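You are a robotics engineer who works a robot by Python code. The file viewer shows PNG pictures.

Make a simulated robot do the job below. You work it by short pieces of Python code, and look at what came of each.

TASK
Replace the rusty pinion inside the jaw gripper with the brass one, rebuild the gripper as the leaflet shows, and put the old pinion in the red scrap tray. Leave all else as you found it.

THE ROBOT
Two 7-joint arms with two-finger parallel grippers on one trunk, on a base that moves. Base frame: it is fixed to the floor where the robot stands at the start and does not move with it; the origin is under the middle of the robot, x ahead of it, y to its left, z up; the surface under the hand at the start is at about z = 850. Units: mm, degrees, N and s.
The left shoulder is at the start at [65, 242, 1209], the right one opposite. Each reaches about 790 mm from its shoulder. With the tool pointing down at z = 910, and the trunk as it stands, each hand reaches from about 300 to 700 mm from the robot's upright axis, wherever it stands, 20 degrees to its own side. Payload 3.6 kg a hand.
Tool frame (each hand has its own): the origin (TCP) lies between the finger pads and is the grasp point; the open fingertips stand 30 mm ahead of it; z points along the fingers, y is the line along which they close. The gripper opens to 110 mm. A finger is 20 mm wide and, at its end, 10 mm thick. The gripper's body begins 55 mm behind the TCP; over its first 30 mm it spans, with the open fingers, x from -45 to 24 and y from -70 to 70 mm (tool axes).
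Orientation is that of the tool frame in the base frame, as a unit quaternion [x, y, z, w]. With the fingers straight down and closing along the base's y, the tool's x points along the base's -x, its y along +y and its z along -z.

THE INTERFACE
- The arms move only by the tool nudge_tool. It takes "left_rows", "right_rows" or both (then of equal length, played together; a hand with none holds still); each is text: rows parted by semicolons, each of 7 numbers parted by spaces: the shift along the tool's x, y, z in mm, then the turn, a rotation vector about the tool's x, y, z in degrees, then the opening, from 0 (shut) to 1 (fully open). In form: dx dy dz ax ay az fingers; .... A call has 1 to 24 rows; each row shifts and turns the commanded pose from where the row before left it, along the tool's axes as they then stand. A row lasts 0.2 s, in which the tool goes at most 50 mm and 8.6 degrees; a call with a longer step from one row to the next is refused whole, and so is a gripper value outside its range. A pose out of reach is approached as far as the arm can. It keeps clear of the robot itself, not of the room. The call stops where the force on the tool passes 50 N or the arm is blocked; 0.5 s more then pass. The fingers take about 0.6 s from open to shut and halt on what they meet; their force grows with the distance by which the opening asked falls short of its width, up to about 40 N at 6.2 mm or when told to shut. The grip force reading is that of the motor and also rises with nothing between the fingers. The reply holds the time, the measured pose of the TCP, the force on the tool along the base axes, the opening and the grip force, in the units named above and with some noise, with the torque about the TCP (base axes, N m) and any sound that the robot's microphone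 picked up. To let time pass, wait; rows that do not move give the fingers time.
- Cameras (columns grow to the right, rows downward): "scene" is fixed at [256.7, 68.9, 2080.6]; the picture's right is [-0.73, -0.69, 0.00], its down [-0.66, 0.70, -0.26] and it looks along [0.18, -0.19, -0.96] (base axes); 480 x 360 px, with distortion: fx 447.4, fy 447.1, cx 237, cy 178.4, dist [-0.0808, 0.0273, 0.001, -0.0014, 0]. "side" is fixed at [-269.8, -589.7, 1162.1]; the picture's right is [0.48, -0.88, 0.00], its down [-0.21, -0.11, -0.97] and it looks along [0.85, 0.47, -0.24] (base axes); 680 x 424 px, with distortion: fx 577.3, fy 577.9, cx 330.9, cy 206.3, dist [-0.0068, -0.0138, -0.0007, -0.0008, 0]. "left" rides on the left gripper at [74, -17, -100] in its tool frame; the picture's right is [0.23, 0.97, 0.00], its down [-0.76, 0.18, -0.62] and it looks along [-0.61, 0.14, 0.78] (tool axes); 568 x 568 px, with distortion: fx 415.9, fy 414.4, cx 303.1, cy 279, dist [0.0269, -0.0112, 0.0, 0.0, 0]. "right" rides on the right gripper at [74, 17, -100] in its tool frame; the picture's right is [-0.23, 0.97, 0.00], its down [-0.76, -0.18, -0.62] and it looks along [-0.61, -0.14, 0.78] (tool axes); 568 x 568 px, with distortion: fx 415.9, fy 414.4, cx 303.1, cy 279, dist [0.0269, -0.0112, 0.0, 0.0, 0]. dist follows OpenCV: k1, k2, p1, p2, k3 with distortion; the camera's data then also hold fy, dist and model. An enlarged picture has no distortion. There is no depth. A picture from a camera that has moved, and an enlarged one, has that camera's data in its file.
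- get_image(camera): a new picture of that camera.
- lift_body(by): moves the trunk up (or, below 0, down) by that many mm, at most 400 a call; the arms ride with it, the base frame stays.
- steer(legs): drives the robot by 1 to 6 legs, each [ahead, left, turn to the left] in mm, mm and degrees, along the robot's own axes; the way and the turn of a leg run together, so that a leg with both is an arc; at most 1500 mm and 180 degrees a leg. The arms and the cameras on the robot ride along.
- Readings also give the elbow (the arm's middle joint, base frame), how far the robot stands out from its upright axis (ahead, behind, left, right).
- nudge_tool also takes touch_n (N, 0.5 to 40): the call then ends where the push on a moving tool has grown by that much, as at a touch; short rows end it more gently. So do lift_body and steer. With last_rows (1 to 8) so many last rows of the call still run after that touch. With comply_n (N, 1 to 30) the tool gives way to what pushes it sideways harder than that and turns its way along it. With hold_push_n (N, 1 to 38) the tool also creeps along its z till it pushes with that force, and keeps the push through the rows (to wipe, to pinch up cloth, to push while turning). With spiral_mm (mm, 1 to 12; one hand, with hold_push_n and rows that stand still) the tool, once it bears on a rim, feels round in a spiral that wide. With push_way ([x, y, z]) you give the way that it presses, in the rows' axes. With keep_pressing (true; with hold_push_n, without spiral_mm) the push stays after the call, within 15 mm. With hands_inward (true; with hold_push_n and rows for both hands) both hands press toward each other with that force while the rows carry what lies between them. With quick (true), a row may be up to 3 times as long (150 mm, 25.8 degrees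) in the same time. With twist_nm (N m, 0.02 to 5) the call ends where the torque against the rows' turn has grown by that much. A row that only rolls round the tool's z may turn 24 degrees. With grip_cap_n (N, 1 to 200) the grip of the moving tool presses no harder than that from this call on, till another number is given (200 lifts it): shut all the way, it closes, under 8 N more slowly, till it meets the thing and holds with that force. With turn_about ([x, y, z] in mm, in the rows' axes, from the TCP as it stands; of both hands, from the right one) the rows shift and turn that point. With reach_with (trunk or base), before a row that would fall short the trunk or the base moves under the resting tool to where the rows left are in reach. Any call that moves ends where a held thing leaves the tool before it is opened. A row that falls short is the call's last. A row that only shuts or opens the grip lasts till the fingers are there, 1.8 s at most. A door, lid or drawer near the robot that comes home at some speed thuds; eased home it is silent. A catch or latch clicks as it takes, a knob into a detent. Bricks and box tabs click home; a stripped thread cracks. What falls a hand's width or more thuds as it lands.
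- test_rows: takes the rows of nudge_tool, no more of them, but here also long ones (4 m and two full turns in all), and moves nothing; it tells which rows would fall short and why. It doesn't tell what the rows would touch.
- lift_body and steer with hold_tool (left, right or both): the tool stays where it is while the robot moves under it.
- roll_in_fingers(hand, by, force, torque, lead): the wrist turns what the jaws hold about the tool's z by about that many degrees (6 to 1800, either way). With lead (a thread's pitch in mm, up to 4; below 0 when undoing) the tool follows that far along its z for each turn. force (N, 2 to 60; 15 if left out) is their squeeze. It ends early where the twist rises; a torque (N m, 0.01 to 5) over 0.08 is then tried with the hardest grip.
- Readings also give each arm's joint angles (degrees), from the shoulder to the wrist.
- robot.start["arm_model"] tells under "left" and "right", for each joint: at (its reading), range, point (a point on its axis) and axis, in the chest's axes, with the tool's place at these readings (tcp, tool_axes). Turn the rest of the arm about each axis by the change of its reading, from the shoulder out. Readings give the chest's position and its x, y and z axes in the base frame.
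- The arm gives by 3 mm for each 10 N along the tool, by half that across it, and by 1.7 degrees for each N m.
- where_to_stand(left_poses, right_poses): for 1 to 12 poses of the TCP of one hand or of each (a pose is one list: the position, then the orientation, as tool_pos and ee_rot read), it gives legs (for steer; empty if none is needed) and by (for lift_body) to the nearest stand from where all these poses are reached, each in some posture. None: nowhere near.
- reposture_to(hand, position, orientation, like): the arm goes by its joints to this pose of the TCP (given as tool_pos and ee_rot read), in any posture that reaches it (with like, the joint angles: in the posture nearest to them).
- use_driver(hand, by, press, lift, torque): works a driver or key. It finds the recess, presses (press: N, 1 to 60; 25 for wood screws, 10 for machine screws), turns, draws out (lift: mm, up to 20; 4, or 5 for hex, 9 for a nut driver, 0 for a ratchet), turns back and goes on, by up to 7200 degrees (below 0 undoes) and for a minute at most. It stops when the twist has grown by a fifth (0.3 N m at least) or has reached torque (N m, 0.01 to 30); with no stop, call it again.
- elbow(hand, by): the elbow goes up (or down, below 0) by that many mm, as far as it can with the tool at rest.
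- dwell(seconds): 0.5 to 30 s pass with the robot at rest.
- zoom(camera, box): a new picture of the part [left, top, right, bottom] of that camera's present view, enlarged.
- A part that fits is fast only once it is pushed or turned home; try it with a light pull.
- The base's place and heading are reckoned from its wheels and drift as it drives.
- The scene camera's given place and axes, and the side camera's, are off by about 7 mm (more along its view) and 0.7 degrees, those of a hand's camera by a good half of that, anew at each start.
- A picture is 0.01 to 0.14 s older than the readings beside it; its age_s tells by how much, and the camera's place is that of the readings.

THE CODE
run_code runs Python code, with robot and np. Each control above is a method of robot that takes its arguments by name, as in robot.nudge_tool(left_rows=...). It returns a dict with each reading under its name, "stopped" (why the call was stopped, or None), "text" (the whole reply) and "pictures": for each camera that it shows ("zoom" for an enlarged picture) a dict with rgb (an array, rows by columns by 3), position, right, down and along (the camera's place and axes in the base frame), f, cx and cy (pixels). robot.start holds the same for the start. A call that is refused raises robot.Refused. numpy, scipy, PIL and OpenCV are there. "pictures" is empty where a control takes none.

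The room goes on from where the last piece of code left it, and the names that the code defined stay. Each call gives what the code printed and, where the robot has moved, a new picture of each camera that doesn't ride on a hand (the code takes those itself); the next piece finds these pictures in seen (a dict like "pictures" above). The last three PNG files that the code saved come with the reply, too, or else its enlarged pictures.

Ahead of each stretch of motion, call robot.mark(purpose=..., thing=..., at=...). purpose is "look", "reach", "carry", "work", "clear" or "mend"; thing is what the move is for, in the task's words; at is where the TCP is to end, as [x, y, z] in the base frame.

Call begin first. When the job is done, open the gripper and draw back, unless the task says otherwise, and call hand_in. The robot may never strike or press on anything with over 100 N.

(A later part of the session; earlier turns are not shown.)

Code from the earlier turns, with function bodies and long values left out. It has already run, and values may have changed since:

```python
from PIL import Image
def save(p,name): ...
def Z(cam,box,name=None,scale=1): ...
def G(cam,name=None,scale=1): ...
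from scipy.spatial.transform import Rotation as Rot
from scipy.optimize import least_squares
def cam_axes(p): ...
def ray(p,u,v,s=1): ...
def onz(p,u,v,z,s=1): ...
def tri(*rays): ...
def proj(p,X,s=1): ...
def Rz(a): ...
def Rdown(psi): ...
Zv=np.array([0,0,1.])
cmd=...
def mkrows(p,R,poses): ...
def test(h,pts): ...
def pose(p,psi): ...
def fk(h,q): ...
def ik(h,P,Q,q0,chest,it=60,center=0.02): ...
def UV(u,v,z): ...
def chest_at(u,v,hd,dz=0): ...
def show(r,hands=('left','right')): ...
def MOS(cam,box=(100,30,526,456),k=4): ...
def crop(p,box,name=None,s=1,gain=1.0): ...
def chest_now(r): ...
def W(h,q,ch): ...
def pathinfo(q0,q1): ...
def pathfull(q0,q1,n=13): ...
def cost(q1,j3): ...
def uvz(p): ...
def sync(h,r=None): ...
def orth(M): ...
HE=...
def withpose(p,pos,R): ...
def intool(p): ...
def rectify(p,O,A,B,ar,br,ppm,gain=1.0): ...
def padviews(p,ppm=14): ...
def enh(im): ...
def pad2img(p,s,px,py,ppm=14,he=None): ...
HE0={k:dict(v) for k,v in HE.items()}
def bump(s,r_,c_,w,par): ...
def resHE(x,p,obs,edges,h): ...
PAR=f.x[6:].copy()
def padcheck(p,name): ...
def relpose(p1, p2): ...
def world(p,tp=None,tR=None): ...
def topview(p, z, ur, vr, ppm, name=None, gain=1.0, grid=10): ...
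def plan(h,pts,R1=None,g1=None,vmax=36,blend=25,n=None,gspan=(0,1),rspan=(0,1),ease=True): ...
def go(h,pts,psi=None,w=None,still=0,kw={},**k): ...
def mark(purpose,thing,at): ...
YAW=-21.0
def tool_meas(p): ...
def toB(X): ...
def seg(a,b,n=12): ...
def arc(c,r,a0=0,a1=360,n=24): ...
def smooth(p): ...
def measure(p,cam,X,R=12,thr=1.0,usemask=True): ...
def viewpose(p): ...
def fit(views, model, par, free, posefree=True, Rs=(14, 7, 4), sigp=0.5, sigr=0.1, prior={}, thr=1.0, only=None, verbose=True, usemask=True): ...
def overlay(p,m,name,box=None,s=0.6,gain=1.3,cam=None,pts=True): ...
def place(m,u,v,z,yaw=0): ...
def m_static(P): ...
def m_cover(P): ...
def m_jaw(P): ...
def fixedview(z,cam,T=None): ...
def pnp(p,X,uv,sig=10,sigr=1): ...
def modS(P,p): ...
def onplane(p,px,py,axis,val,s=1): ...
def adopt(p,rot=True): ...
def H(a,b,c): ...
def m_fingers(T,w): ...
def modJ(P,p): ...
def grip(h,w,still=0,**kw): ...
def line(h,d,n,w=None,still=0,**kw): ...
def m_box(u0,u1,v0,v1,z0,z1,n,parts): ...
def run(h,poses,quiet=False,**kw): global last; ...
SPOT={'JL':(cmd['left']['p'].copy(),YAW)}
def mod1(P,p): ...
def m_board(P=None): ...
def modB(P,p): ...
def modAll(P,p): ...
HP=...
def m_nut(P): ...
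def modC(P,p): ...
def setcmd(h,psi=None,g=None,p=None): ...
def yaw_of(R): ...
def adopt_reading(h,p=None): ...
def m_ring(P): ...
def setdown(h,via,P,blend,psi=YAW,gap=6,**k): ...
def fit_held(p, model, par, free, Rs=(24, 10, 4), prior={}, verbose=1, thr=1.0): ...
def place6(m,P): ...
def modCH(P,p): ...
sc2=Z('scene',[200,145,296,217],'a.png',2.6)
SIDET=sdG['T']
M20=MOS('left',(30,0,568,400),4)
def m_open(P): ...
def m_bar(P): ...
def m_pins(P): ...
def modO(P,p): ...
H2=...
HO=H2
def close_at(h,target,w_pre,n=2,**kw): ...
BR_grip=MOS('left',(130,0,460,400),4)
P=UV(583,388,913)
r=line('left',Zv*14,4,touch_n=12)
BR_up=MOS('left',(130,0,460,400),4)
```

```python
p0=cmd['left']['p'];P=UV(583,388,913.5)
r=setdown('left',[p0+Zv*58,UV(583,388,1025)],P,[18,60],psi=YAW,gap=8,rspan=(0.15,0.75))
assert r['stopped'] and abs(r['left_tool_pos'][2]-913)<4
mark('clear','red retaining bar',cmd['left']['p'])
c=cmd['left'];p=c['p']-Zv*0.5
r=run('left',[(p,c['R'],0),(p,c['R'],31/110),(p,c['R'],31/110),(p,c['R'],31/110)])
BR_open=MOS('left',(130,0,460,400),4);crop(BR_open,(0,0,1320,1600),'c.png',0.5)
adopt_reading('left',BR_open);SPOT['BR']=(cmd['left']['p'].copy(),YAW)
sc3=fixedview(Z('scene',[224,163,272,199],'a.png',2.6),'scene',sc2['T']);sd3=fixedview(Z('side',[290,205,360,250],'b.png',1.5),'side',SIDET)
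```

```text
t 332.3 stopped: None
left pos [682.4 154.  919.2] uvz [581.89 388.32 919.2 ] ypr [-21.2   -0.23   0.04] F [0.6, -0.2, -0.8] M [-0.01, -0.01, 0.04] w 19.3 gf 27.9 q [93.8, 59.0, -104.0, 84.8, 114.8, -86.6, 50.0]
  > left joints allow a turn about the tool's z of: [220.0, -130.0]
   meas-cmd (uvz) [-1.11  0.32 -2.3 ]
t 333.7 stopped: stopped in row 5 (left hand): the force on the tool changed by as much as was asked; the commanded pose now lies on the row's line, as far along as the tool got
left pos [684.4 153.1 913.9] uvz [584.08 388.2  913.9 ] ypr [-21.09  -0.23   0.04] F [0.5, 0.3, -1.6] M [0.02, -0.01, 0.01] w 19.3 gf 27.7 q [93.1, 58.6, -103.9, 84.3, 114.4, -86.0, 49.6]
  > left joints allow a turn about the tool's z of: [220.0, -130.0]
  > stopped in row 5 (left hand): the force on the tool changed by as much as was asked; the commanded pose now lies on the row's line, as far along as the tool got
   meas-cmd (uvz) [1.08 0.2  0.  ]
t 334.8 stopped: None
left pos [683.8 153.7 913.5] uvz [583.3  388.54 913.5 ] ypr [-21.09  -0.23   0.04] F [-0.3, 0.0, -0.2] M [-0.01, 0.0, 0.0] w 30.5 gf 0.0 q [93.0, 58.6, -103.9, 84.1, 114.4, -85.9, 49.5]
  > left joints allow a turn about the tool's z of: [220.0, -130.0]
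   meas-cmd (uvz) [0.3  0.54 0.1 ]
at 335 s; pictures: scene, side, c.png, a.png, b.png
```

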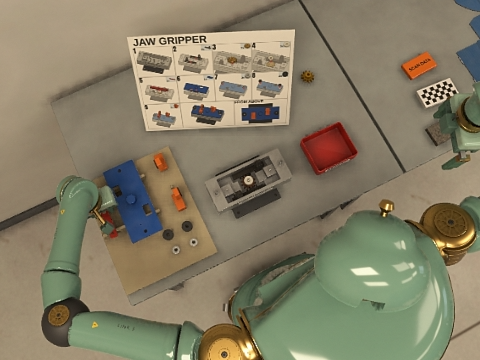

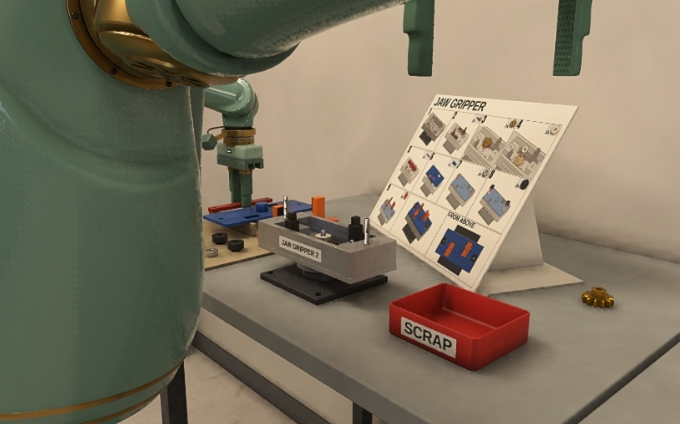

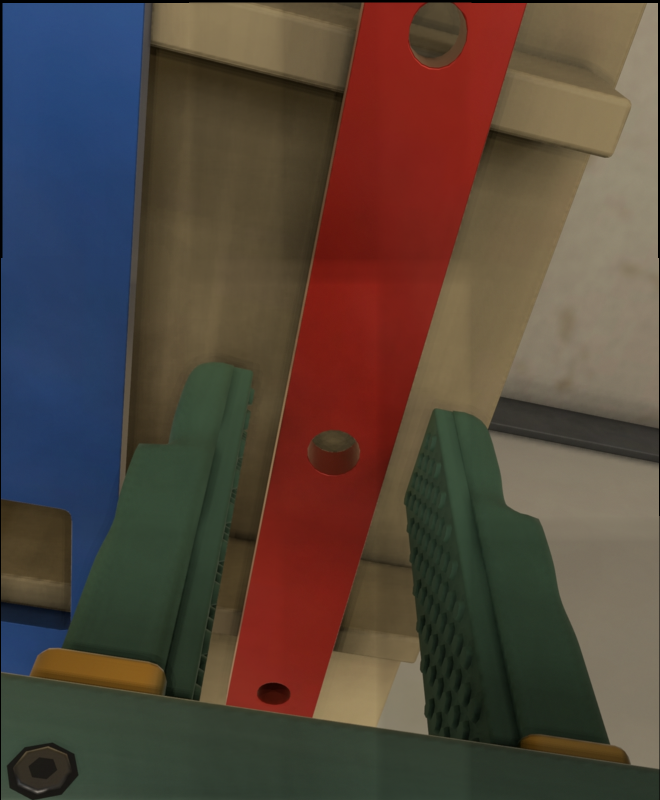

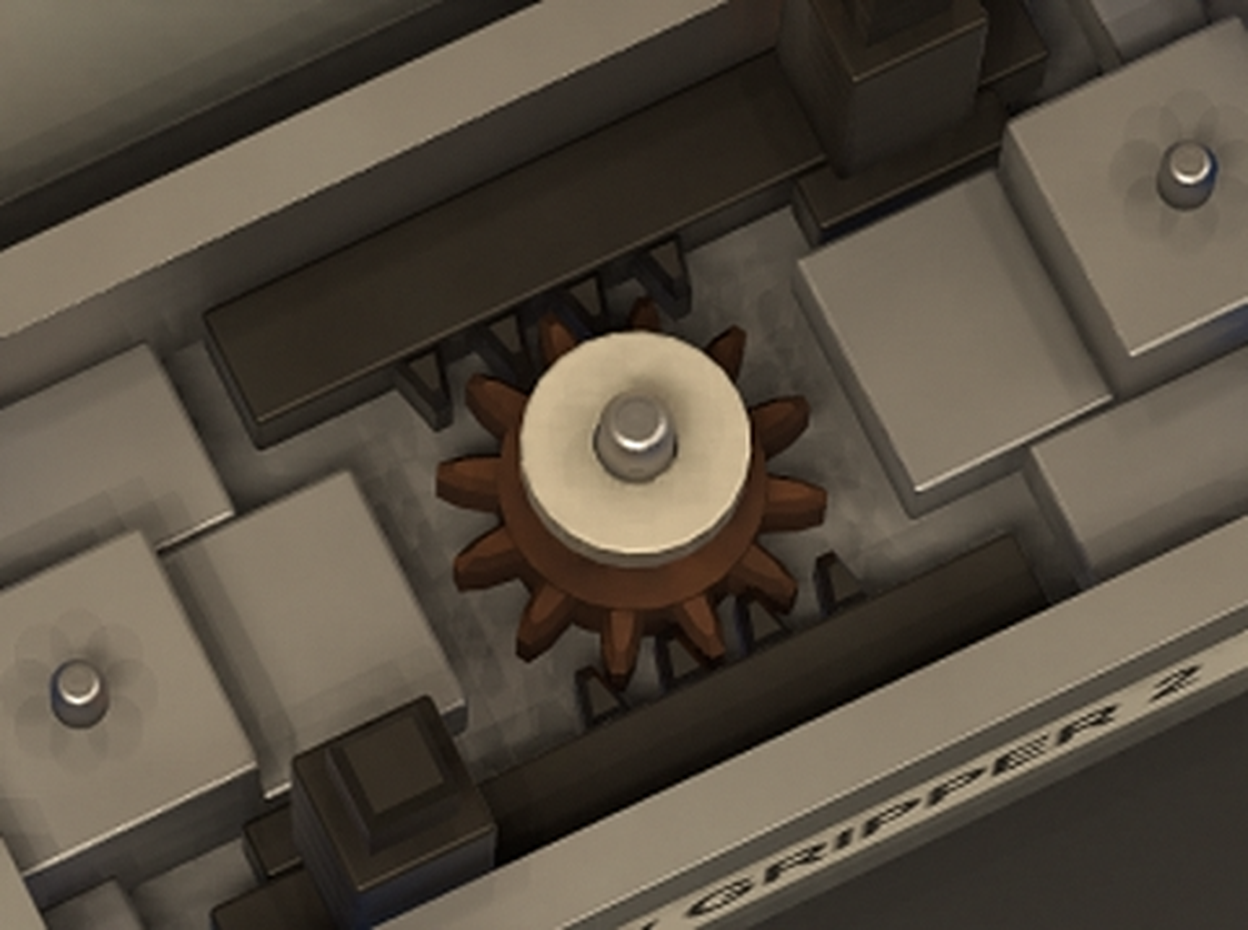

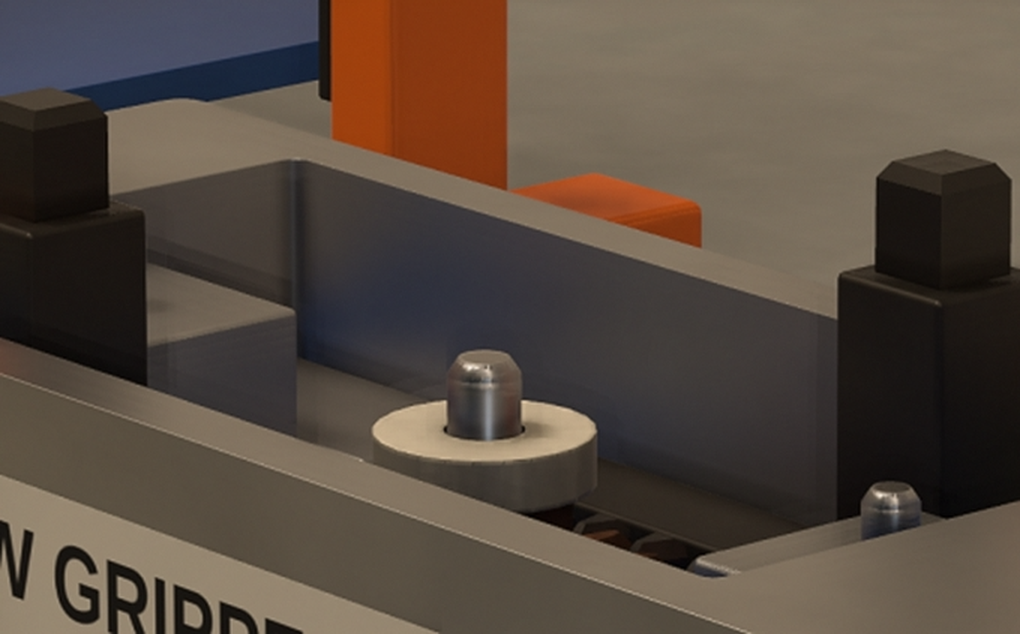

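```python
O=np.array([HO['u'],HO['v'],HO['z']]);ws3=world(sc3,*sc2['T']);wd3=world(sd3,*SIDET);w20=world(M20,*M20['T'])
for k,(a,b) in dict(lowL=((465,705),(583,266)),lowR=((918,493),(532,559)),rackIn=((258,420),(828,280)),rackOut=((207,316),(910,296)),endblk=((232,513),(793,227)),tallR=((1133,354),(508,710))).items():
    X,e=tri(ray(ws3,*a,2.6),ray(w20,*b,0.6));print(k,uvz(X)-O,e)
print('shaft top',uvz(tri(ray(ws3,636,420,2.6),ray(w20,637,512,0.6))[0])-O, uvz(tri(ray(wd3,485,358,1.5),ray(w20,637,512,0.6))[0])-O)
def onaxis(cam,uv,s,c):
    o,d=ray(cam,*uv,s);o=uvz(o);d=uvz(d);nh=d*[1,1,0];nh/=np.linalg.norm(nh);return o+d*((c-o)@nh)/(d@nh)-c
for k,uv in dict(shafttop=(485,358),shL=(447,400),shR=(523,400),wL=(372,431),wR=(597,431),wRb=(597,484)).items(): print(k,onaxis(wd3,uv,1.5,O))
tips=[(438,478),(456,575),(522,650),(618,680),(717,652),(793,594),(826,502),(806,408),(738,328),(644,300),(547,320),(472,383)]
T_=np.array([onplane(ws3,*uv,2,O[2]-26,2.6) for uv in tips]);c_=T_.mean(0);print(c_-O,np.linalg.norm(T_-c_,axis=1),np.degrees(np.arctan2(T_[:,1]-c_[1],T_[:,0]-c_[0]))%30)
```

```text
lowL [-14.32  26.61 -24.72] [0.09, 0.09]
lowR [-14.5  -26.35 -23.53] [0.08, 0.08]
rackIn [ 22.33  33.23 -22.27] [0.15, 0.15]
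rackOut [ 35.96  32.91 -25.03] [0.1, 0.1]
endblk [ 13.8   40.33 -18.51] [0.25, 0.25]
tallR [-14.06 -50.96  -9.01] [0.05, 0.05]
shaft top [-0.03  0.21 -0.62] [ 0.09 -0.34 -1.48]
shafttop [ 0.32 -0.27 -1.48]
shL [-2.82  2.33 -6.13]
shR [ 3.42 -2.88 -6.15]
wL [-9.08  7.35 -9.51]
wR [ 9.4  -8.06 -9.57]
wRb [  9.4   -8.07 -15.48]
[ -0.49   0.42 -26.  ] [20.5  20.83 21.09 20.91 19.92 20.52 20.63 20.56 21.04 20.82 20.57 20.46] [ 1.07  1.27  0.9   0.17  0.97  0.27  0.32 29.88  1.49  0.36 29.9  29.78]
at 335 s; pictures: none, as the robot has not moved
```

```python
P=UV(HO['u'],HO['v'],949);p0=cmd['left']['p']
mark('reach','washer on the pinion',UV(HO['u'],HO['v'],945.5))
r=go('left',[p0+Zv*110,P+Zv*72,P],YAW,35,blend=[55,28],gspan=(0.2,0.6))
M21=MOS('left',(30,0,568,400),4);M21['id']=31
M21['use']=['oF','oN','pF','pN','pL','pR','tC','tL','tR','stL']
_=overlay(M21,modO(HO,M21),'a.png',s=0.6)
```

```text
t 339.7 stopped: None
left pos [ 454.3 -178.4  949.8] uvz [488.06  -3.74 949.8 ] ypr [-21.2   -0.09   0.13] F [0.3, -0.5, 0.2] M [-0.01, 0.0, -0.01] w 34.7 gf 0.0 q [102.9, 12.9, -108.9, 103.4, 116.1, -85.0, 112.7]
  > left joints allow a turn about the tool's z of: [320.0, -100.0]
   meas-cmd (uvz) [ 0.34 -3.05  0.8 ]
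at 340 s; pictures: scene, side, a.png
```

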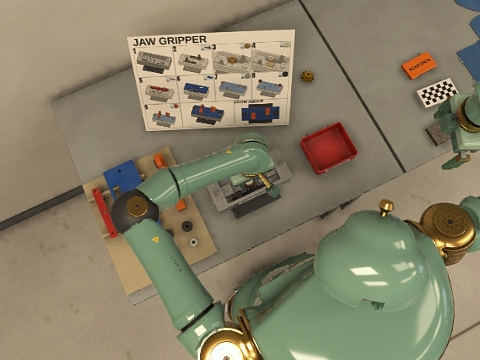

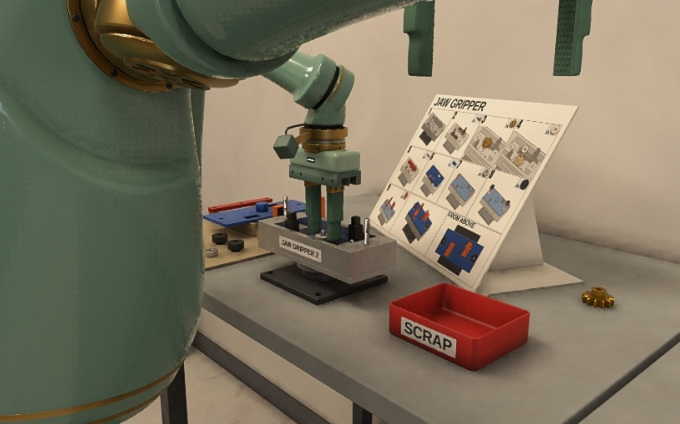

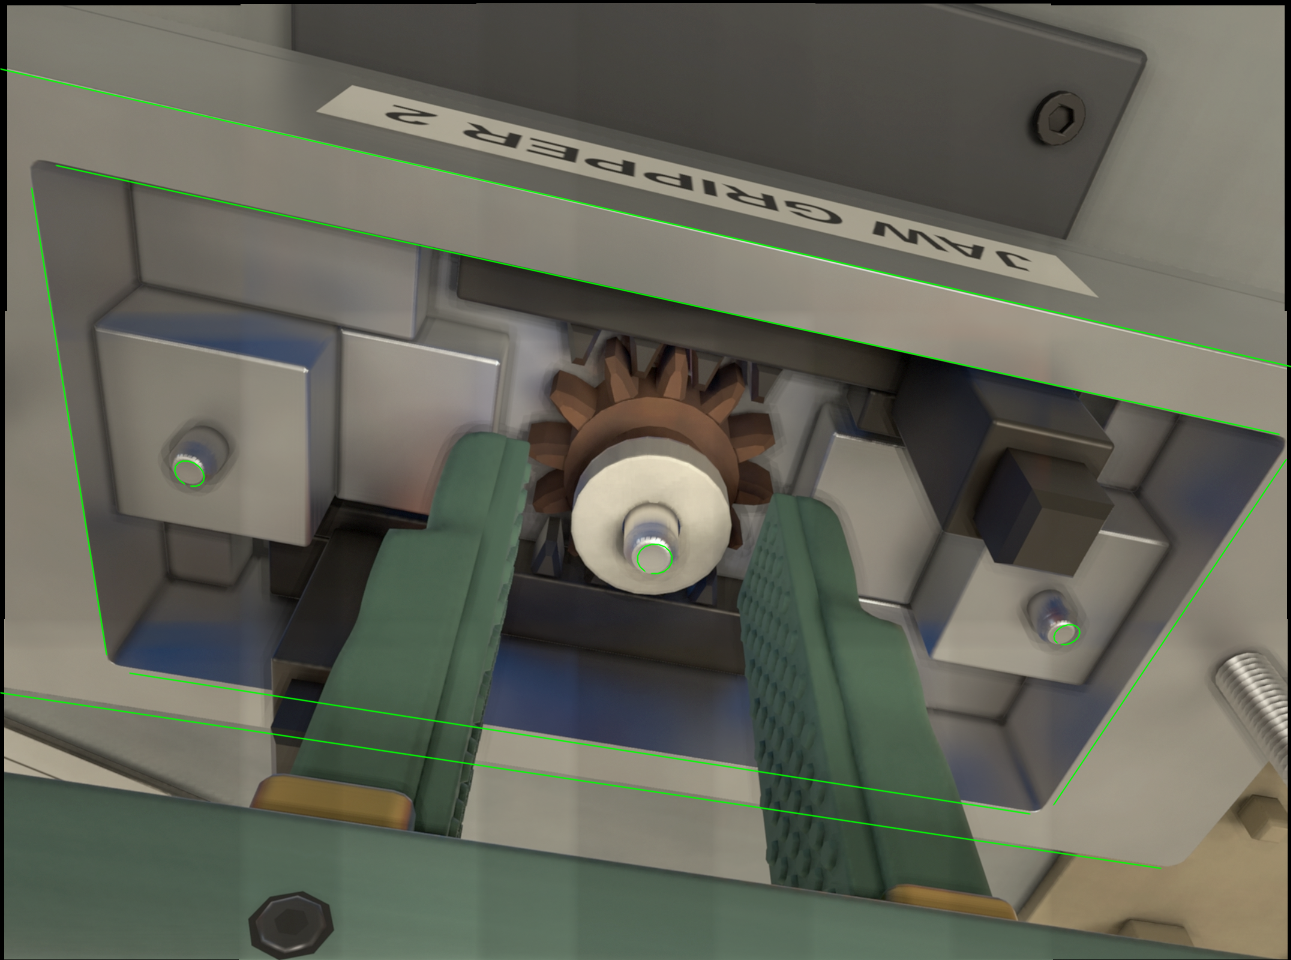

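```python
HO.update(ta=14.5,tb=50.5,tz=-8.5,wz=-9.5,wr=12,wu=0,wv=0,wh=6)
def m_inner(P):
    a,b,z=P['ta'],P['tb'],P['tz'];m={}
    m['kRF']=seg((a,-b-2,z),(a,-75,z),10);m['kRN']=m['kRF']*[-1,1,1];m['kRI']=seg((-a+2,-b,z),(a-2,-b,z),10)
    m['kLF']=m['kRF']*[1,-1,1];m['kLN']=m['kRN']*[1,-1,1];m['kLI']=m['kRI']*[1,-1,1]
    m['wT']=arc((P['wu'],P['wv'],P['wz']),P['wr'],-80,80,20);m['wB']=arc((P['wu'],P['wv'],P['wz']-P['wh']),P['wr'],115,245,16)
    return m
def modO(P,p):
    m=place({**m_open(P),**m_pins(P),**m_inner(P)},P['u'],P['v'],P['z'],P['yaw']);m.update(place(m_bar(P),P['u']+P['bu'],P['v']+P['bv'],P['z']+P['bt'],P['yaw']+P['by']))
    m.update(place(m_static(HP),HP['u'],HP['v'],HP['z'],HP['yaw']))
    return {k:m[k] for k in p.get('use',m)}
M21['use']=['oF','pF','pN','pL','pR','tC','tL','tR','labT','labB','labL','labR','kRF','kLF','wT','wB']
M20['use']=['oF','oN','pF','pN','bF','bN','hC','hL','hR','bR','tC','tL']
H2=fit([M20,M21],modO,HO,['z','PA','PB','cz','cr','pz','pr','pinb','ta','tz','wz','wr','wu','wv','wh','bt','bv'],Rs=(12,6,4),verbose=2,thr=0.6,prior=dict(z=0.3,wh=0.3,wu=0.3,wv=0.3,wr=0.3,tz=0.5,bv=0.2))
_=overlay(M21,{k:X for k,X in modO(H2,{}).items() if k[0] not in 'bh'},'a.png',s=0.6)
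```

```text
view 0 tcp [488.16  -1.35 962.52] ypr [-111.05    0.01    0.14] vs reading [-0.43  0.28  1.06] sd [0.05 0.06 0.14] n 245 mad 0.31
     {'oF': (21, 0.3), 'oN': (24, -0.7), 'pF': (23, -0.3), 'pN': (19, 0.9), 'bF': (39, -0.0), 'bN': (37, -0.2), 'hC': (20, -0.0), 'hL': (10, -0.0), 'hR': (16, 0.2), 'bR': (6, 0.1), 'tC': (16, -0.4), 'tL': (14, -0.1)}
view 1 tcp [487.8   -2.35 951.57] ypr [-21.04  -0.24  -0.01] vs reading [-0.16  0.53  1.  ] sd [0.03 0.04 0.15] n 294 mad 0.37
     {'oF': (31, 0.3), 'pF': (21, -0.0), 'pN': (39, -0.5), 'pL': (20, 0.1), 'pR': (20, -0.1), 'tC': (15, 0.2), 'tL': (16, 0.1), 'tR': (16, -0.2), 'labT': (24, 0.7), 'labB': (24, -0.4), 'labL': (6, 1.3), 'labR': (6, -1.0), 'kRF': (10, 0.0), 'kLF': (10, 0.1), 'wT': (20, 0.0), 'wB': (16, -0.0)}
  z=932.54(0.12), PA=36.50(0.02), PB=77.87(0.04), cz=-1.12(0.09), cr=2.90(0.03), pz=-1.11(0.07), pr=2.05(0.02), pinb=63.95(0.04), ta=14.13(0.35), tz=-8.50(0.50), wz=-8.80(0.51), wr=11.92(0.07), wu=0.02(0.29), wv=-0.03(0.08), wh=6.05(0.22), bt=-0.58(0.12), bv=-0.05(0.06)
at 340 s; pictures: a.png
```

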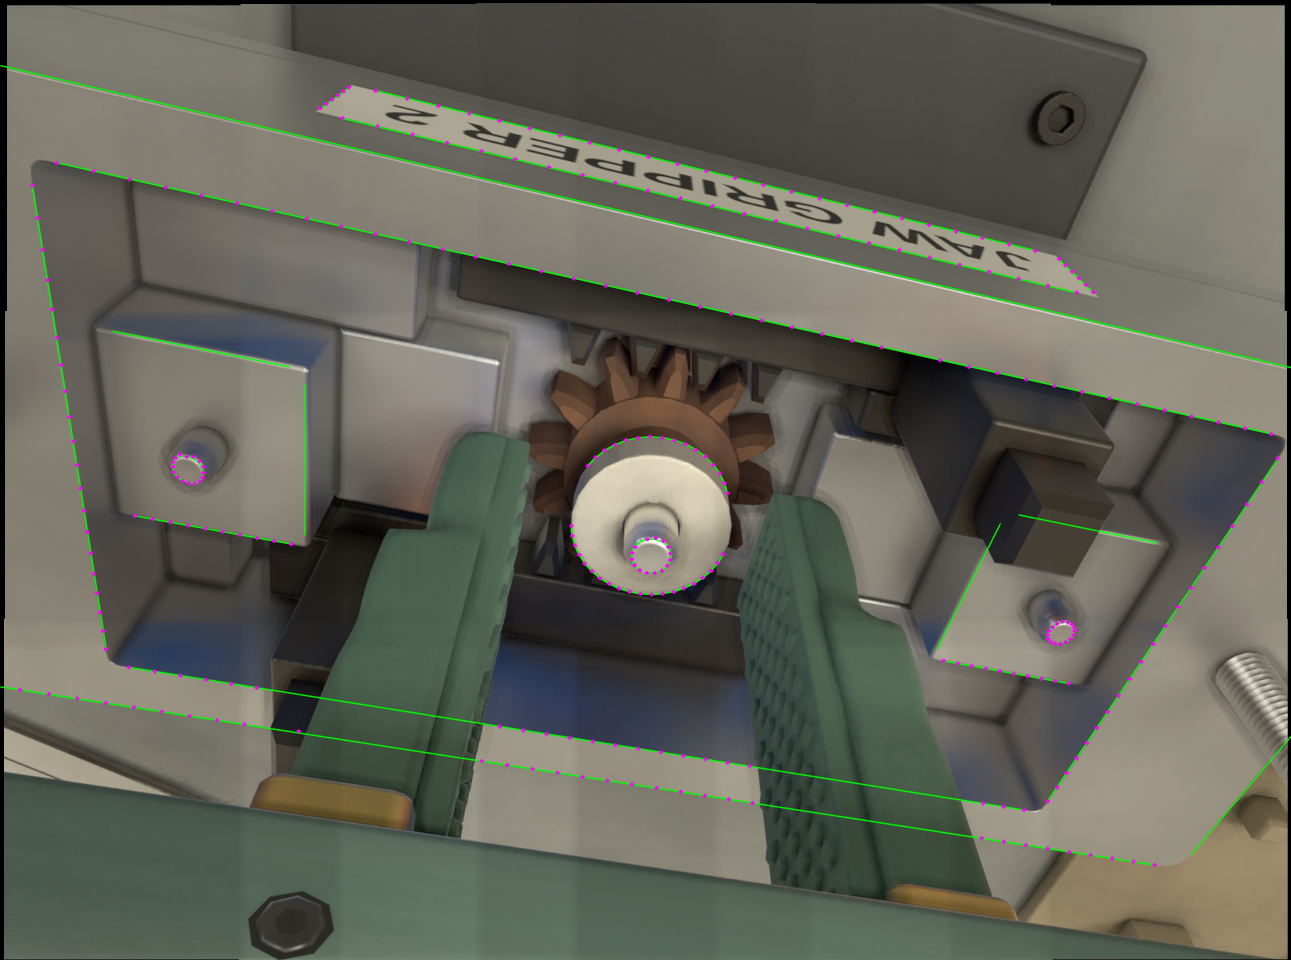

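```python
HO=H2;adopt(M21,rot=False)
r=close_at('left',UV(HO['u'],HO['v'],946),30,grip_cap_n=20)
WS_grip=MOS('left',(30,0,568,400),4);WS_grip['id']=32;WS_grip['use']=['oF','pF','pN','pL','pR','tC','tL','tR','labT','labB','labL','labR','kRF','kLF']
fit([WS_grip],modO,HO,[],Rs=(20,8,4),thr=0.6)
mark('carry','washer: lift off and hold aside',UV(490,215,1015))
r=line('left',Zv*20,4,touch_n=10)
WS_up=MOS('left',(30,0,568,400),4);WS_up['id']=33;crop(WS_up,(700,500,1500,1200),'b.png',1.2)
RM1=MOS('right',(0,30,568,430),4)
pv=padviews(RM1);Image.fromarray(np.hstack([enh(x) for x in pv])).save('a.png')
```

```text
t 341.1 stopped: None
left pos [ 455.7 -175.7  944.4] uvz [488.4   -0.72 944.4 ] ypr [-21.2    0.02   0.11] F [0.6, 0.5, 0.4] M [0.03, 0.0, 0.01] w 23.3 gf 17.8 q [102.2, 13.1, -109.2, 103.3, 115.2, -84.6, 112.4]
  > left joints allow a turn about the tool's z of: [310.0, -90.0]
   meas-cmd (uvz) [ 0.68 -0.02 -1.6 ]
view 0 tcp [487.94  -0.63 945.79] ypr [-21.03  -0.18   0.03] vs reading [-0.73  0.28  1.12] sd [0.02 0.04 0.03] n 254 mad 0.46
t 342.3 stopped: None
left pos [ 454.3 -175.   965.3] uvz [486.84  -0.57 965.3 ] ypr [-21.2    0.02   0.11] F [0.7, -0.4, 1.1] M [0.01, 0.0, 0.01] w 23.3 gf 18.1 q [104.8, 13.6, -108.3, 104.5, 118.3, -85.8, 112.8]
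  > left joints allow a turn about the tool's z of: [320.0, -100.0]
   meas-cmd (uvz) [-0.88  0.13 -0.7 ]
at 342 s; pictures: scene, side, b.png, a.png
```

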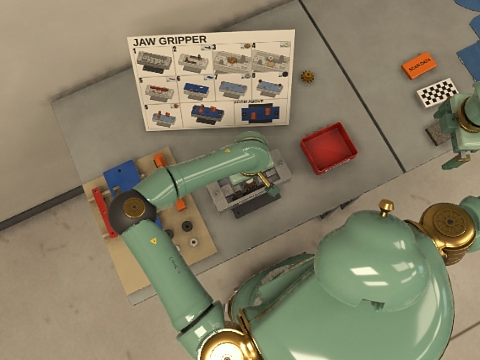

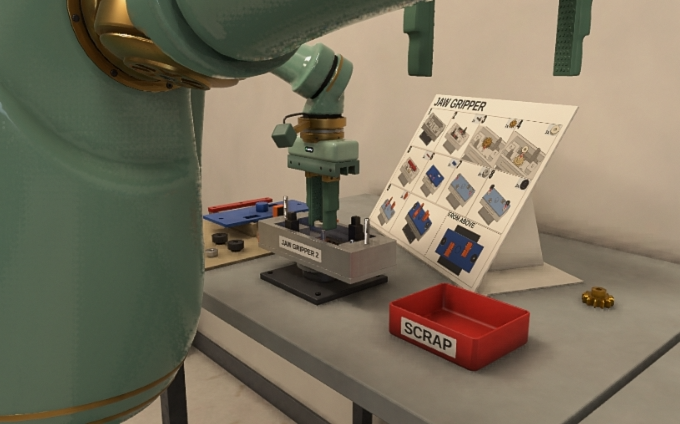

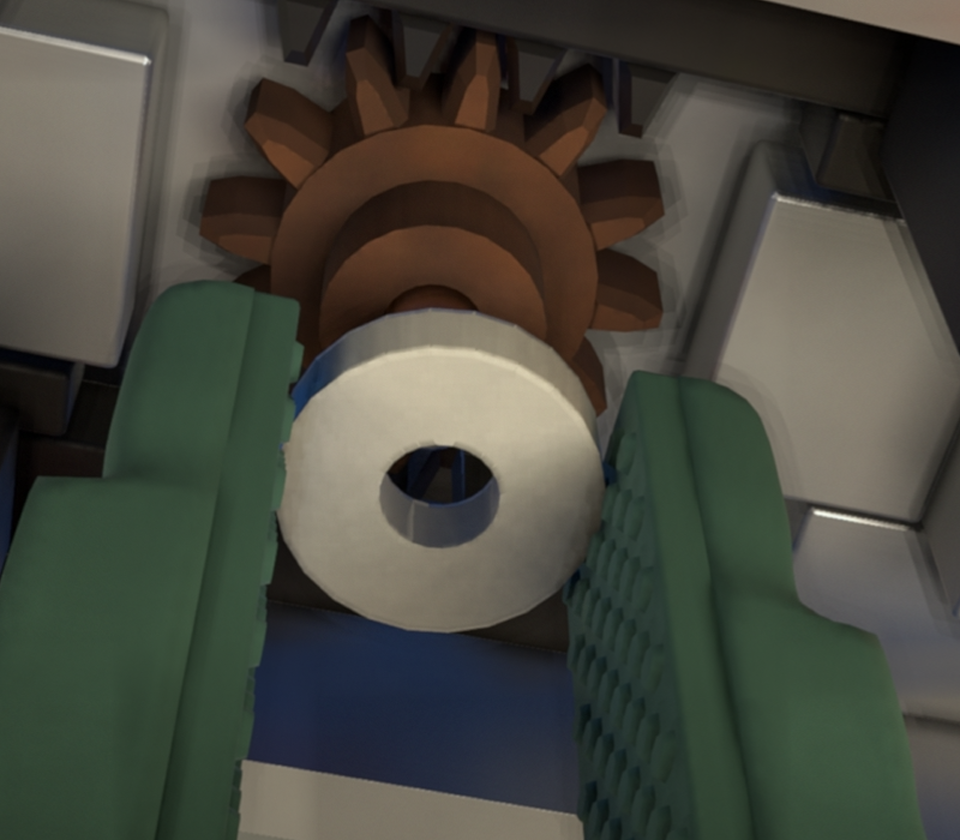

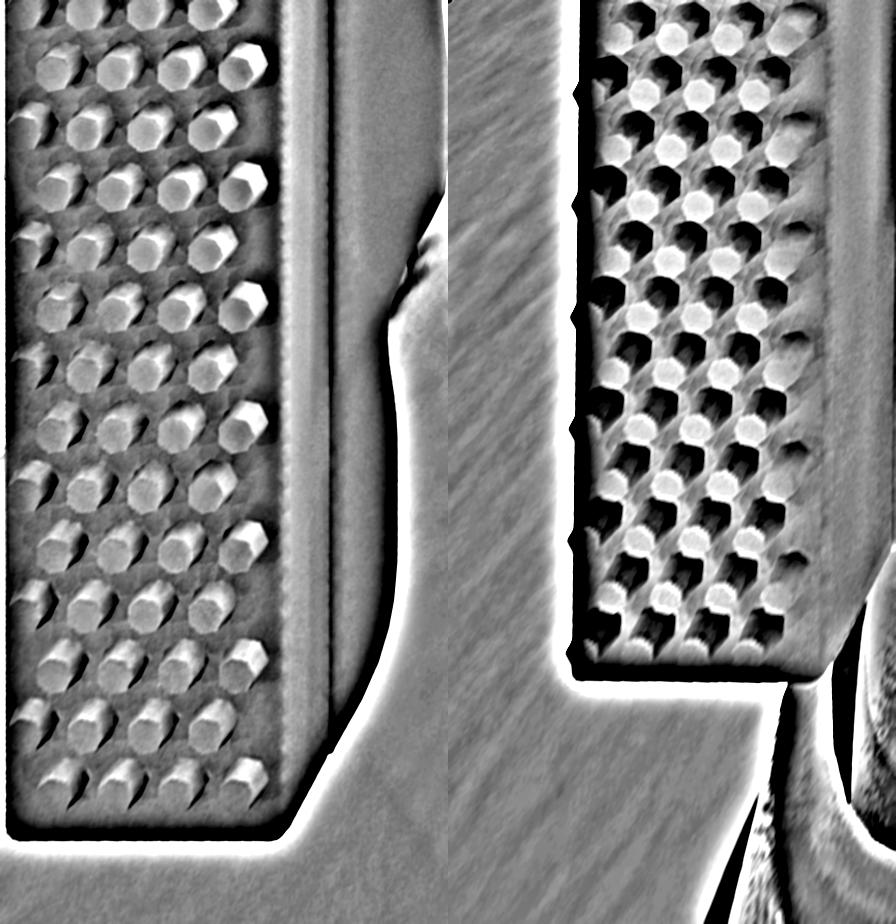

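```python
pr=[(-1,1,1,85,735),(-1,1,3,207,736),(-1,2,0,54,674),(-1,2,2,176,675),(-1,5,1,85,494),(-1,5,3,207,495),(-1,6,0,53,434),(-1,6,3,236,434),(-1,9,1,85,253),(-1,9,3,207,254),(-1,10,0,53,193),(-1,10,3,236,193),(-1,12,0,53,73),(-1,12,3,236,73)]
pr+=[(1,r_,c_,x-448,y) for r_,c_,x,y in[(1,0,609,598),(1,2,721,599),(2,1,637,542),(2,3,749,543),(3,0,611,485),(3,3,779,487),(4,1,640,429),(4,3,751,430),(6,1,641,317),(6,3,752,318),(7,0,615,261),(7,2,726,262),(10,1,645,94),(10,3,755,95),(11,0,618,38),(11,2,729,39)]]
obsR=[(s,r_,c_,pad2img(RM1,s,px,py,he=HE0['right'])) for s,r_,c_,px,py in pr]
f=least_squares(lambda x:resHE(np.r_[x,PAR],RM1,obsR,[],'right'),np.r_[HE0['right']['t'],0,0,0])
print(f.x[:3],np.degrees(f.x[3:6]),np.sqrt(np.mean(f.fun**2)));print(f.fun)
HE['right']=dict(t=f.x[:3].copy(),R=Rot.from_rotvec(f.x[3:6]).as_matrix()@HE0['right']['R'])
padcheck(RM1,'a.png')
adopt_reading('right',RM1)
for psi in(69,99,129):
    test('right',[(UV(440,-200,1080),psi),(UV(487.7,-0.7,1020),psi)])
```

```text
[ 77.46  15.15 -99.32] [-0.28  0.22  0.24] 0.731044251489206
[-0.47  0.23 -0.33  1.7  -0.47 -0.75 -0.33  0.67 -0.09 -0.15  0.08  1.36 -0.7  -1.15 -0.11  0.13  0.3  -0.4   0.49  1.13 -0.44 -1.31  0.26 -0.2  -0.5  -0.88
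  0.23  0.12  0.63 -0.97  0.34  0.9   0.57 -1.21  0.25  0.76  0.4  -1.1   0.05  2.39  0.23 -0.57 -0.1   0.82  0.2  -1.18 -0.17  0.34  0.25 -0.74 -0.13  0.9
  0.08 -0.6  -0.28  0.41  0.11 -1.28 -0.4   0.74]
right hand would fall short: row 2 (row 2: the arm would meet the other arm; short by 95.0 mm and 0.0 degrees; the last pose is in reach with the trunk moved by -200.0 mm; with reach_with the robot looks for a place from which the rows are in reach)
right hand would fall short: row 2 (row 2: the arm would meet the other arm; short by 105.0 mm and 0.0 degrees; the last pose is in reach with the trunk moved by -200.0 mm; with reach_with the robot looks for a place from which the rows are in reach)
right hand would fall short: row 2 (row 2: the arm would meet the other arm; short by 109.0 mm and 0.0 degrees; the last pose is in reach with the trunk moved by -200.0 mm; with reach_with the robot looks for a place from which the rows are in reach)
at 342 s; pictures: scene, side, a.png
```

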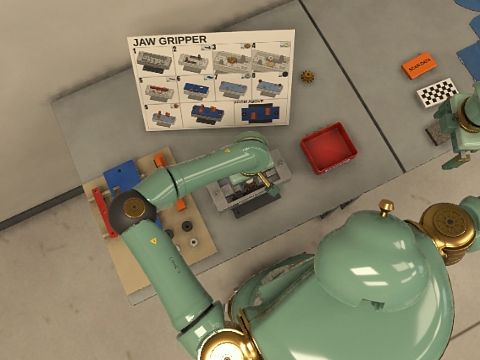

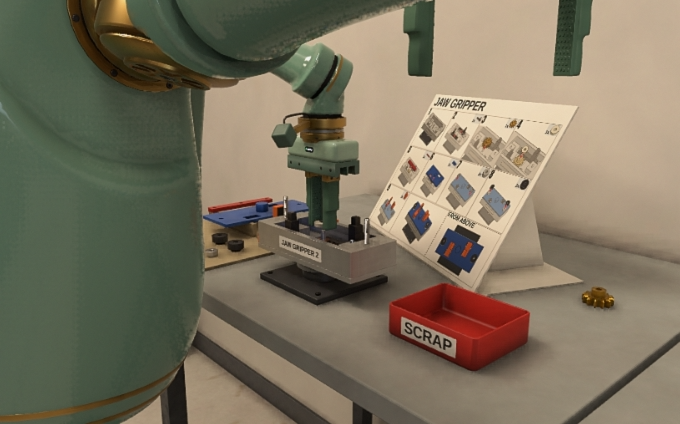

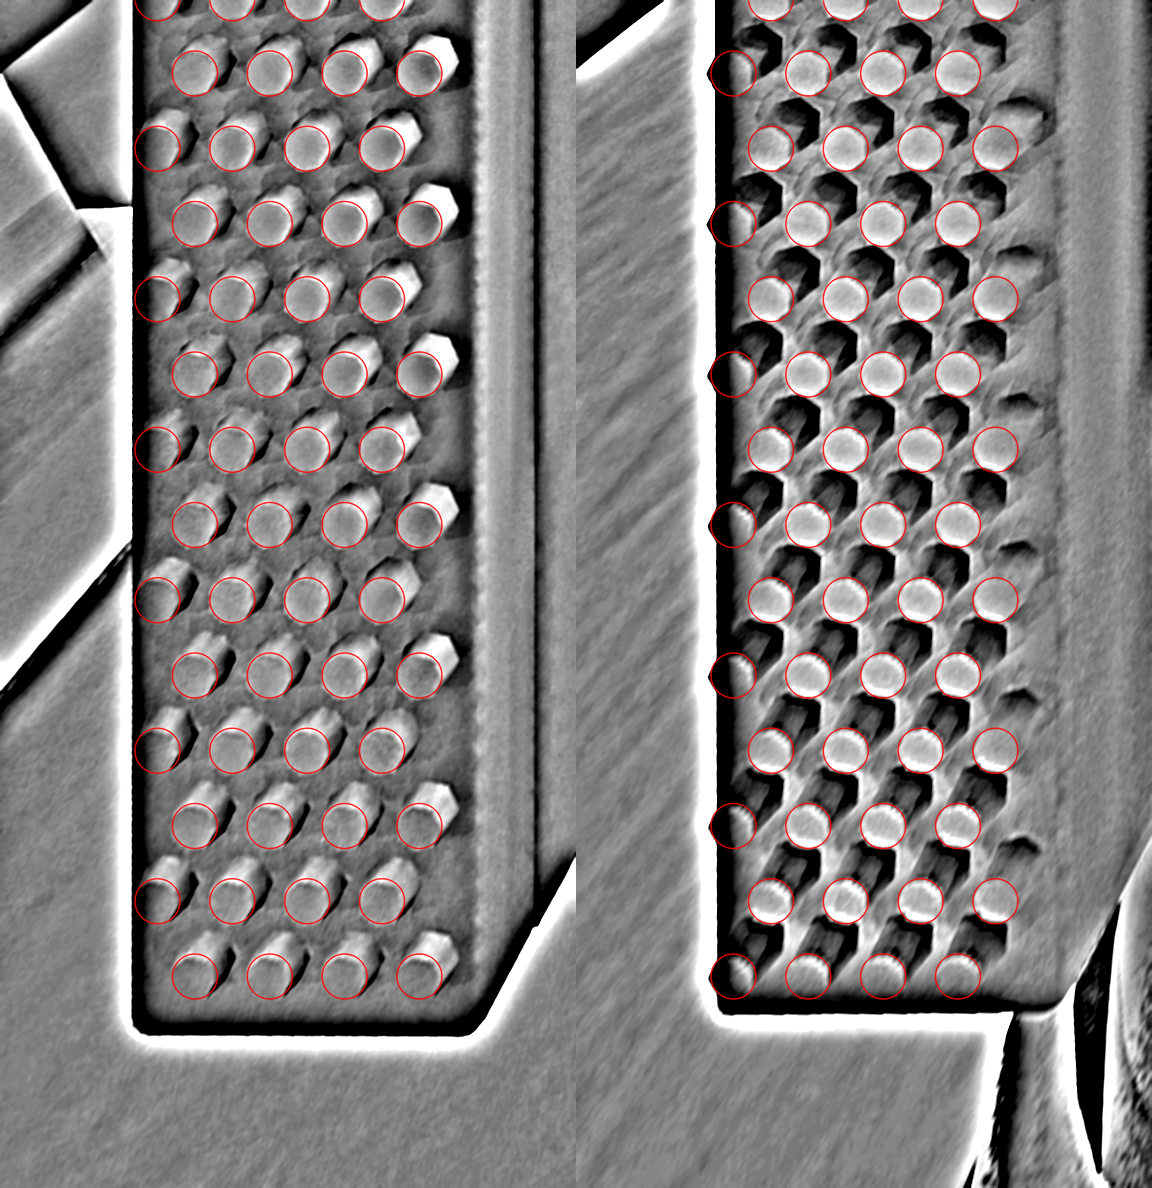

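```python
RY=69.0
adopt_reading('left',WS_up);cmd['left']['R']=Rdown(YAW);cmd['left']['p']=UV(HO['u'],HO['v'],966)
PARK=UV(490,235,1020)
pl=plan('left',[cmd['left']['p']+Zv*54,PARK],None,None,blend=20,n=12);pl+= [pl[-1]]*10
HOV=UV(HO['u'],HO['v'],985)
pr_=plan('right',[UV(440,-220,1110),HOV+Zv*60,HOV],Rdown(RY),32/110,blend=[120,35],n=22,rspan=(0,0.8),gspan=(0.1,0.8))
def both(pl,pr_): return dict(left_rows=mkrows(cmd['left']['p'],cmd['left']['R'],pl),right_rows=mkrows(cmd['right']['p'],cmd['right']['R'],pr_))
print(robot.test_rows(**both(pl,pr_))['text'])
for a,b in zip(pl[::2],pr_[::2]): print(uvz(a[0]).round(0),uvz(b[0]).round(0))
```

```text
every row is in reach
[488.  -1. 972.] [ 328. -393. 1187.]
[ 488.    1. 1010.] [ 339. -375. 1179.]
[ 488.   59. 1020.] [ 360. -343. 1165.]
[ 489.  129. 1020.] [ 388. -300. 1146.]
[ 490.  191. 1020.] [ 416. -248. 1124.]
[ 490.  229. 1020.] [ 441. -188. 1102.]
[ 490.  235. 1020.] [ 460. -126. 1082.]
[ 490.  235. 1020.] [ 473.  -66. 1064.]
[ 490.  235. 1020.] [ 484.  -17. 1046.]
[ 490.  235. 1020.] [ 488.   -1. 1011.]
[ 490.  235. 1020.] [488.  -1. 988.]
at 342 s; pictures: scene, side
```

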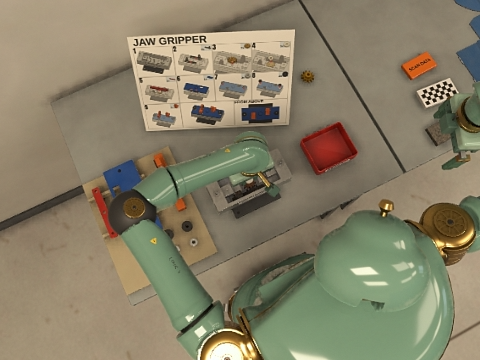

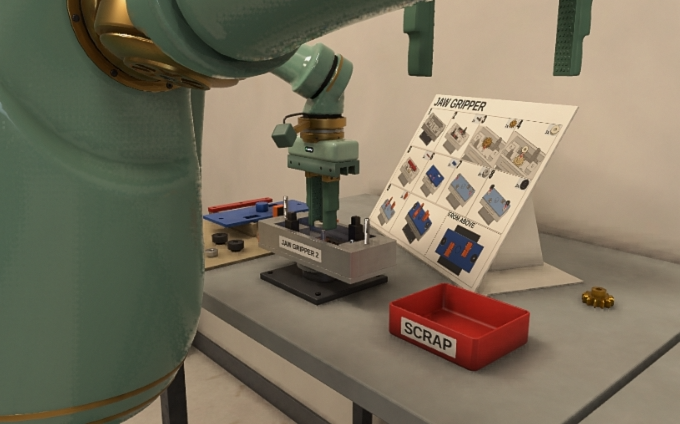

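```python
HOV=UV(HO['u'],HO['v'],972)
pr_=plan('right',[UV(440,-220,1110),HOV+Zv*72,HOV],Rdown(RY),32/110,blend=[120,35],n=22,rspan=(0,0.8),gspan=(0.1,0.8))
mark('reach','rusty pinion (left hand holds the washer aside)',UV(HO['u'],HO['v'],941))
r=robot.nudge_tool(**both(pl,pr_));last=r;show(r)
cmd['left']['p'],cmd['left']['R'],cmd['left']['g']=pl[-1];cmd['right']['p'],cmd['right']['R'],cmd['right']['g']=pr_[-1]
RM2=MOS('right',(30,0,568,400),4);RM2['id']=40
RM2['use']=['oF','oN','pF','pN','pL','pR','tC','tL','tR','stL']
_=overlay(RM2,modO(HO,RM2),'a.png',s=0.6)
```

```text
t 347.1 stopped: None
left pos [ 541.    45.  1016.9] uvz [ 488.94  235.89 1016.9 ] ypr [-21.2    0.02   0.11] F [-0.2, 0.1, 0.3] M [0.04, -0.01, -0.05] w 23.3 gf 18.2 q [111.8, 56.7, -108.3, 120.5, 123.4, -97.0, 90.3]
right pos [ 454.8 -175.7  972.8] uvz [487.56  -1.04 972.8 ] ypr [68.81  0.09  0.06] F [0.4, -0.4, -0.1] M [-0.02, -0.02, 0.02] w 32.4 gf 0.1 q [82.1, 10.8, -82.5, 100.1, -144.6, 119.9, 138.1]
  > left joints allow a turn about the tool's z of: [300.0, -100.0]
  > right joints allow a turn about the tool's z of: [40.0, -330.0]
at 347 s; pictures: scene, side, a.png
```

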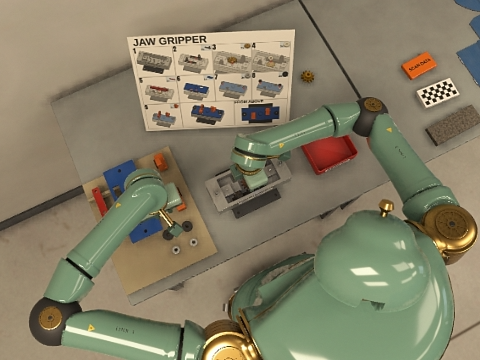

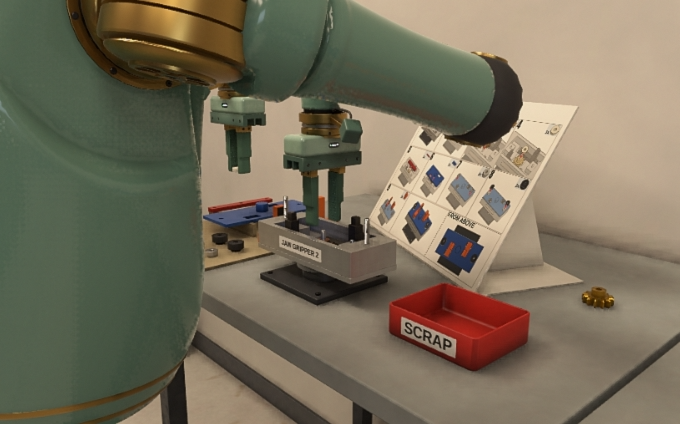

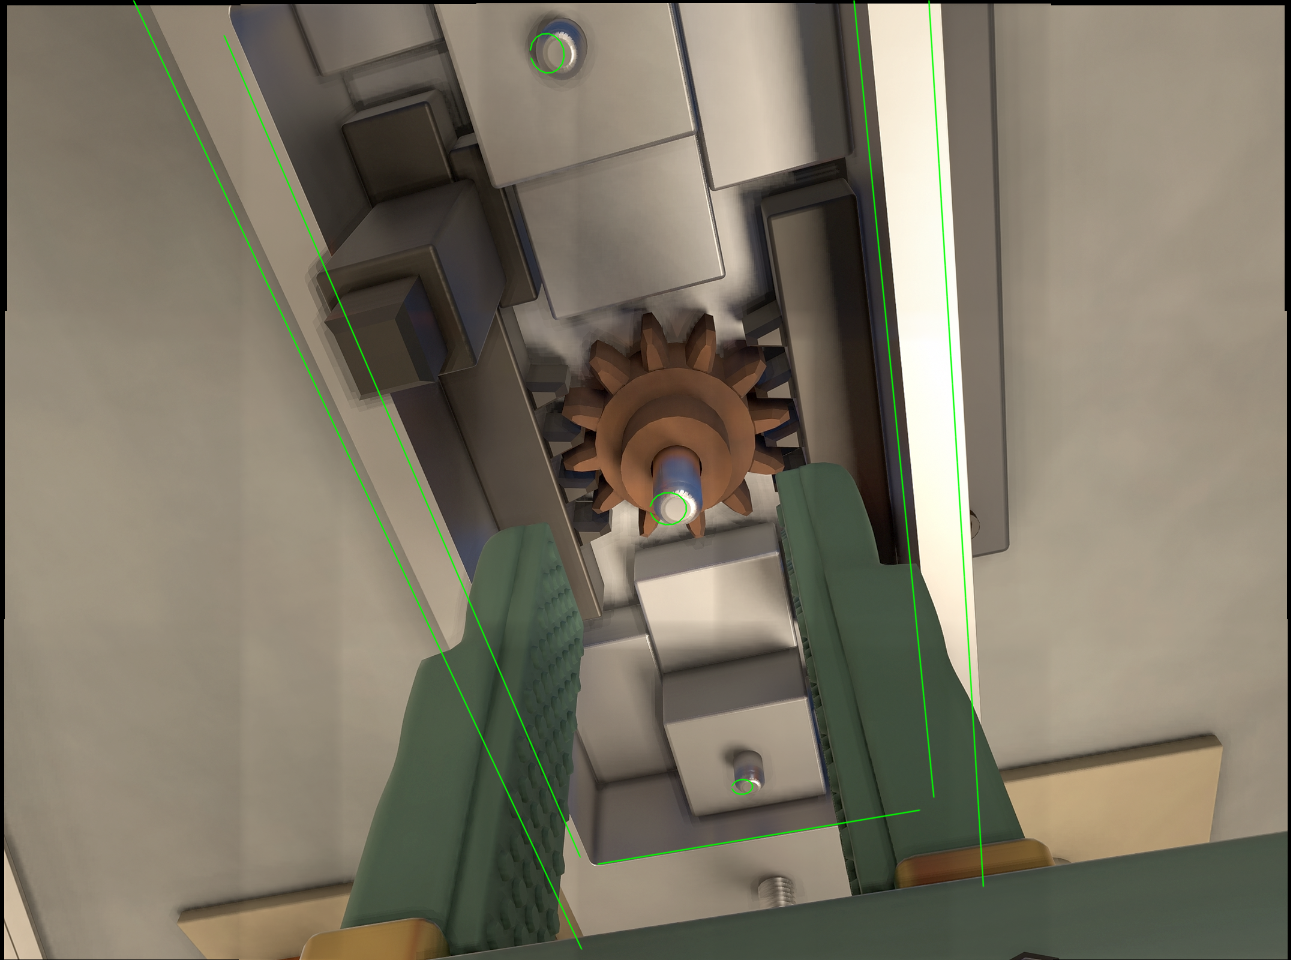

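```python
O=np.array([HO['u'],HO['v'],HO['z']])
pnp(RM2,O+np.array([(0,-64,-1.1),(0,0,-1.1),(0,64,-1.1)]),(np.array([(556,52),(676,508),(749,785)])+0.5)/0.6-0.5,sig=1.5,sigr=0.1)
RM2['use']=['oF','oN','pF','pN','pL','tC','tL','tR']
fit([RM2],modO,HO,[],Rs=(10,6,4),verbose=2,sigp=1.5,sigr=0.2)
PN=dict(pu=HO['u'],pv=HO['v'],pz=HO['z']-14.9,hr=10,hh=9,dr=14.2,br=4.6,pa=0.5,dir=90)
def m_pin(P):
    c=np.array([P['pu'],P['pv'],P['pz']]);d=P['dir'];m={}
    m['hubT']=arc(c,P['hr'],d+110,d+250,16);m['hubF']=arc(c,P['hr'],d-85,d+85,20);m['hubB']=arc(c-[0,0,P['hh']],P['hr'],d+115,d+245,16);m['disc']=arc(c-[0,0,P['hh']],P['dr'],d+90,d+270,24)
    m['boreN']=arc(c,P['br'],d+100,d+260,12);m['boreF']=arc(c,P['br'],d-80,d+80,12)
    return m
def m_teeth(P,r0=14.5,r1=20.0,dz=0):
    c=np.array([P['pu'],P['pv'],P['pz']-P['hh']-dz]);return {'t%d'%i:c+np.outer([r0,r1],[np.cos(np.radians(P['pa']+30*i)),np.sin(np.radians(P['pa']+30*i)),0]) for i in range(12)}
PN=fit([RM2],lambda P,p:{k:X for k,X in m_pin(P).items() if k in('hubT','hubF','hubB','disc','boreN')},PN,['pz','hr','hh','dr','br'],posefree=False,Rs=(8,4),verbose=2,thr=0.5)
_=overlay(RM2,{**m_pin(PN),**m_teeth(PN),**modO(HO,RM2)},'a.png',(860,450,1400,960),2)
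```

```text
[ 1.06 -0.71  0.19  0.05 -0.02 -0.16] 0.8276785802806899
view 0 tcp [488.8   -0.29 973.04] ypr [68.77  0.22  0.16] vs reading [ 1.55 -0.3   0.22] sd [0.1  0.06 0.05] n 160 mad 0.73
     {'oF': (28, 0.3), 'oN': (28, -0.9), 'pF': (21, -0.5), 'pN': (21, 1.0), 'pL': (14, 0.4), 'tC': (16, 0.2), 'tL': (16, 0.8), 'tR': (16, -0.0)}
view 0 tcp [488.8   -0.29 973.04] ypr [68.77  0.22  0.16] vs reading [ 1.55 -0.3   0.22] sd  n 85 mad 0.31
     {'hubT': (16, 0.0), 'hubF': (19, 0.1), 'hubB': (14, 0.0), 'disc': (24, -0.1), 'boreN': (12, -0.0)}
  pz=917.76(0.09), hr=9.47(0.03), hh=9.11(0.17), dr=14.11(0.05), br=4.39(0.05)
at 347 s; pictures: a.png
```

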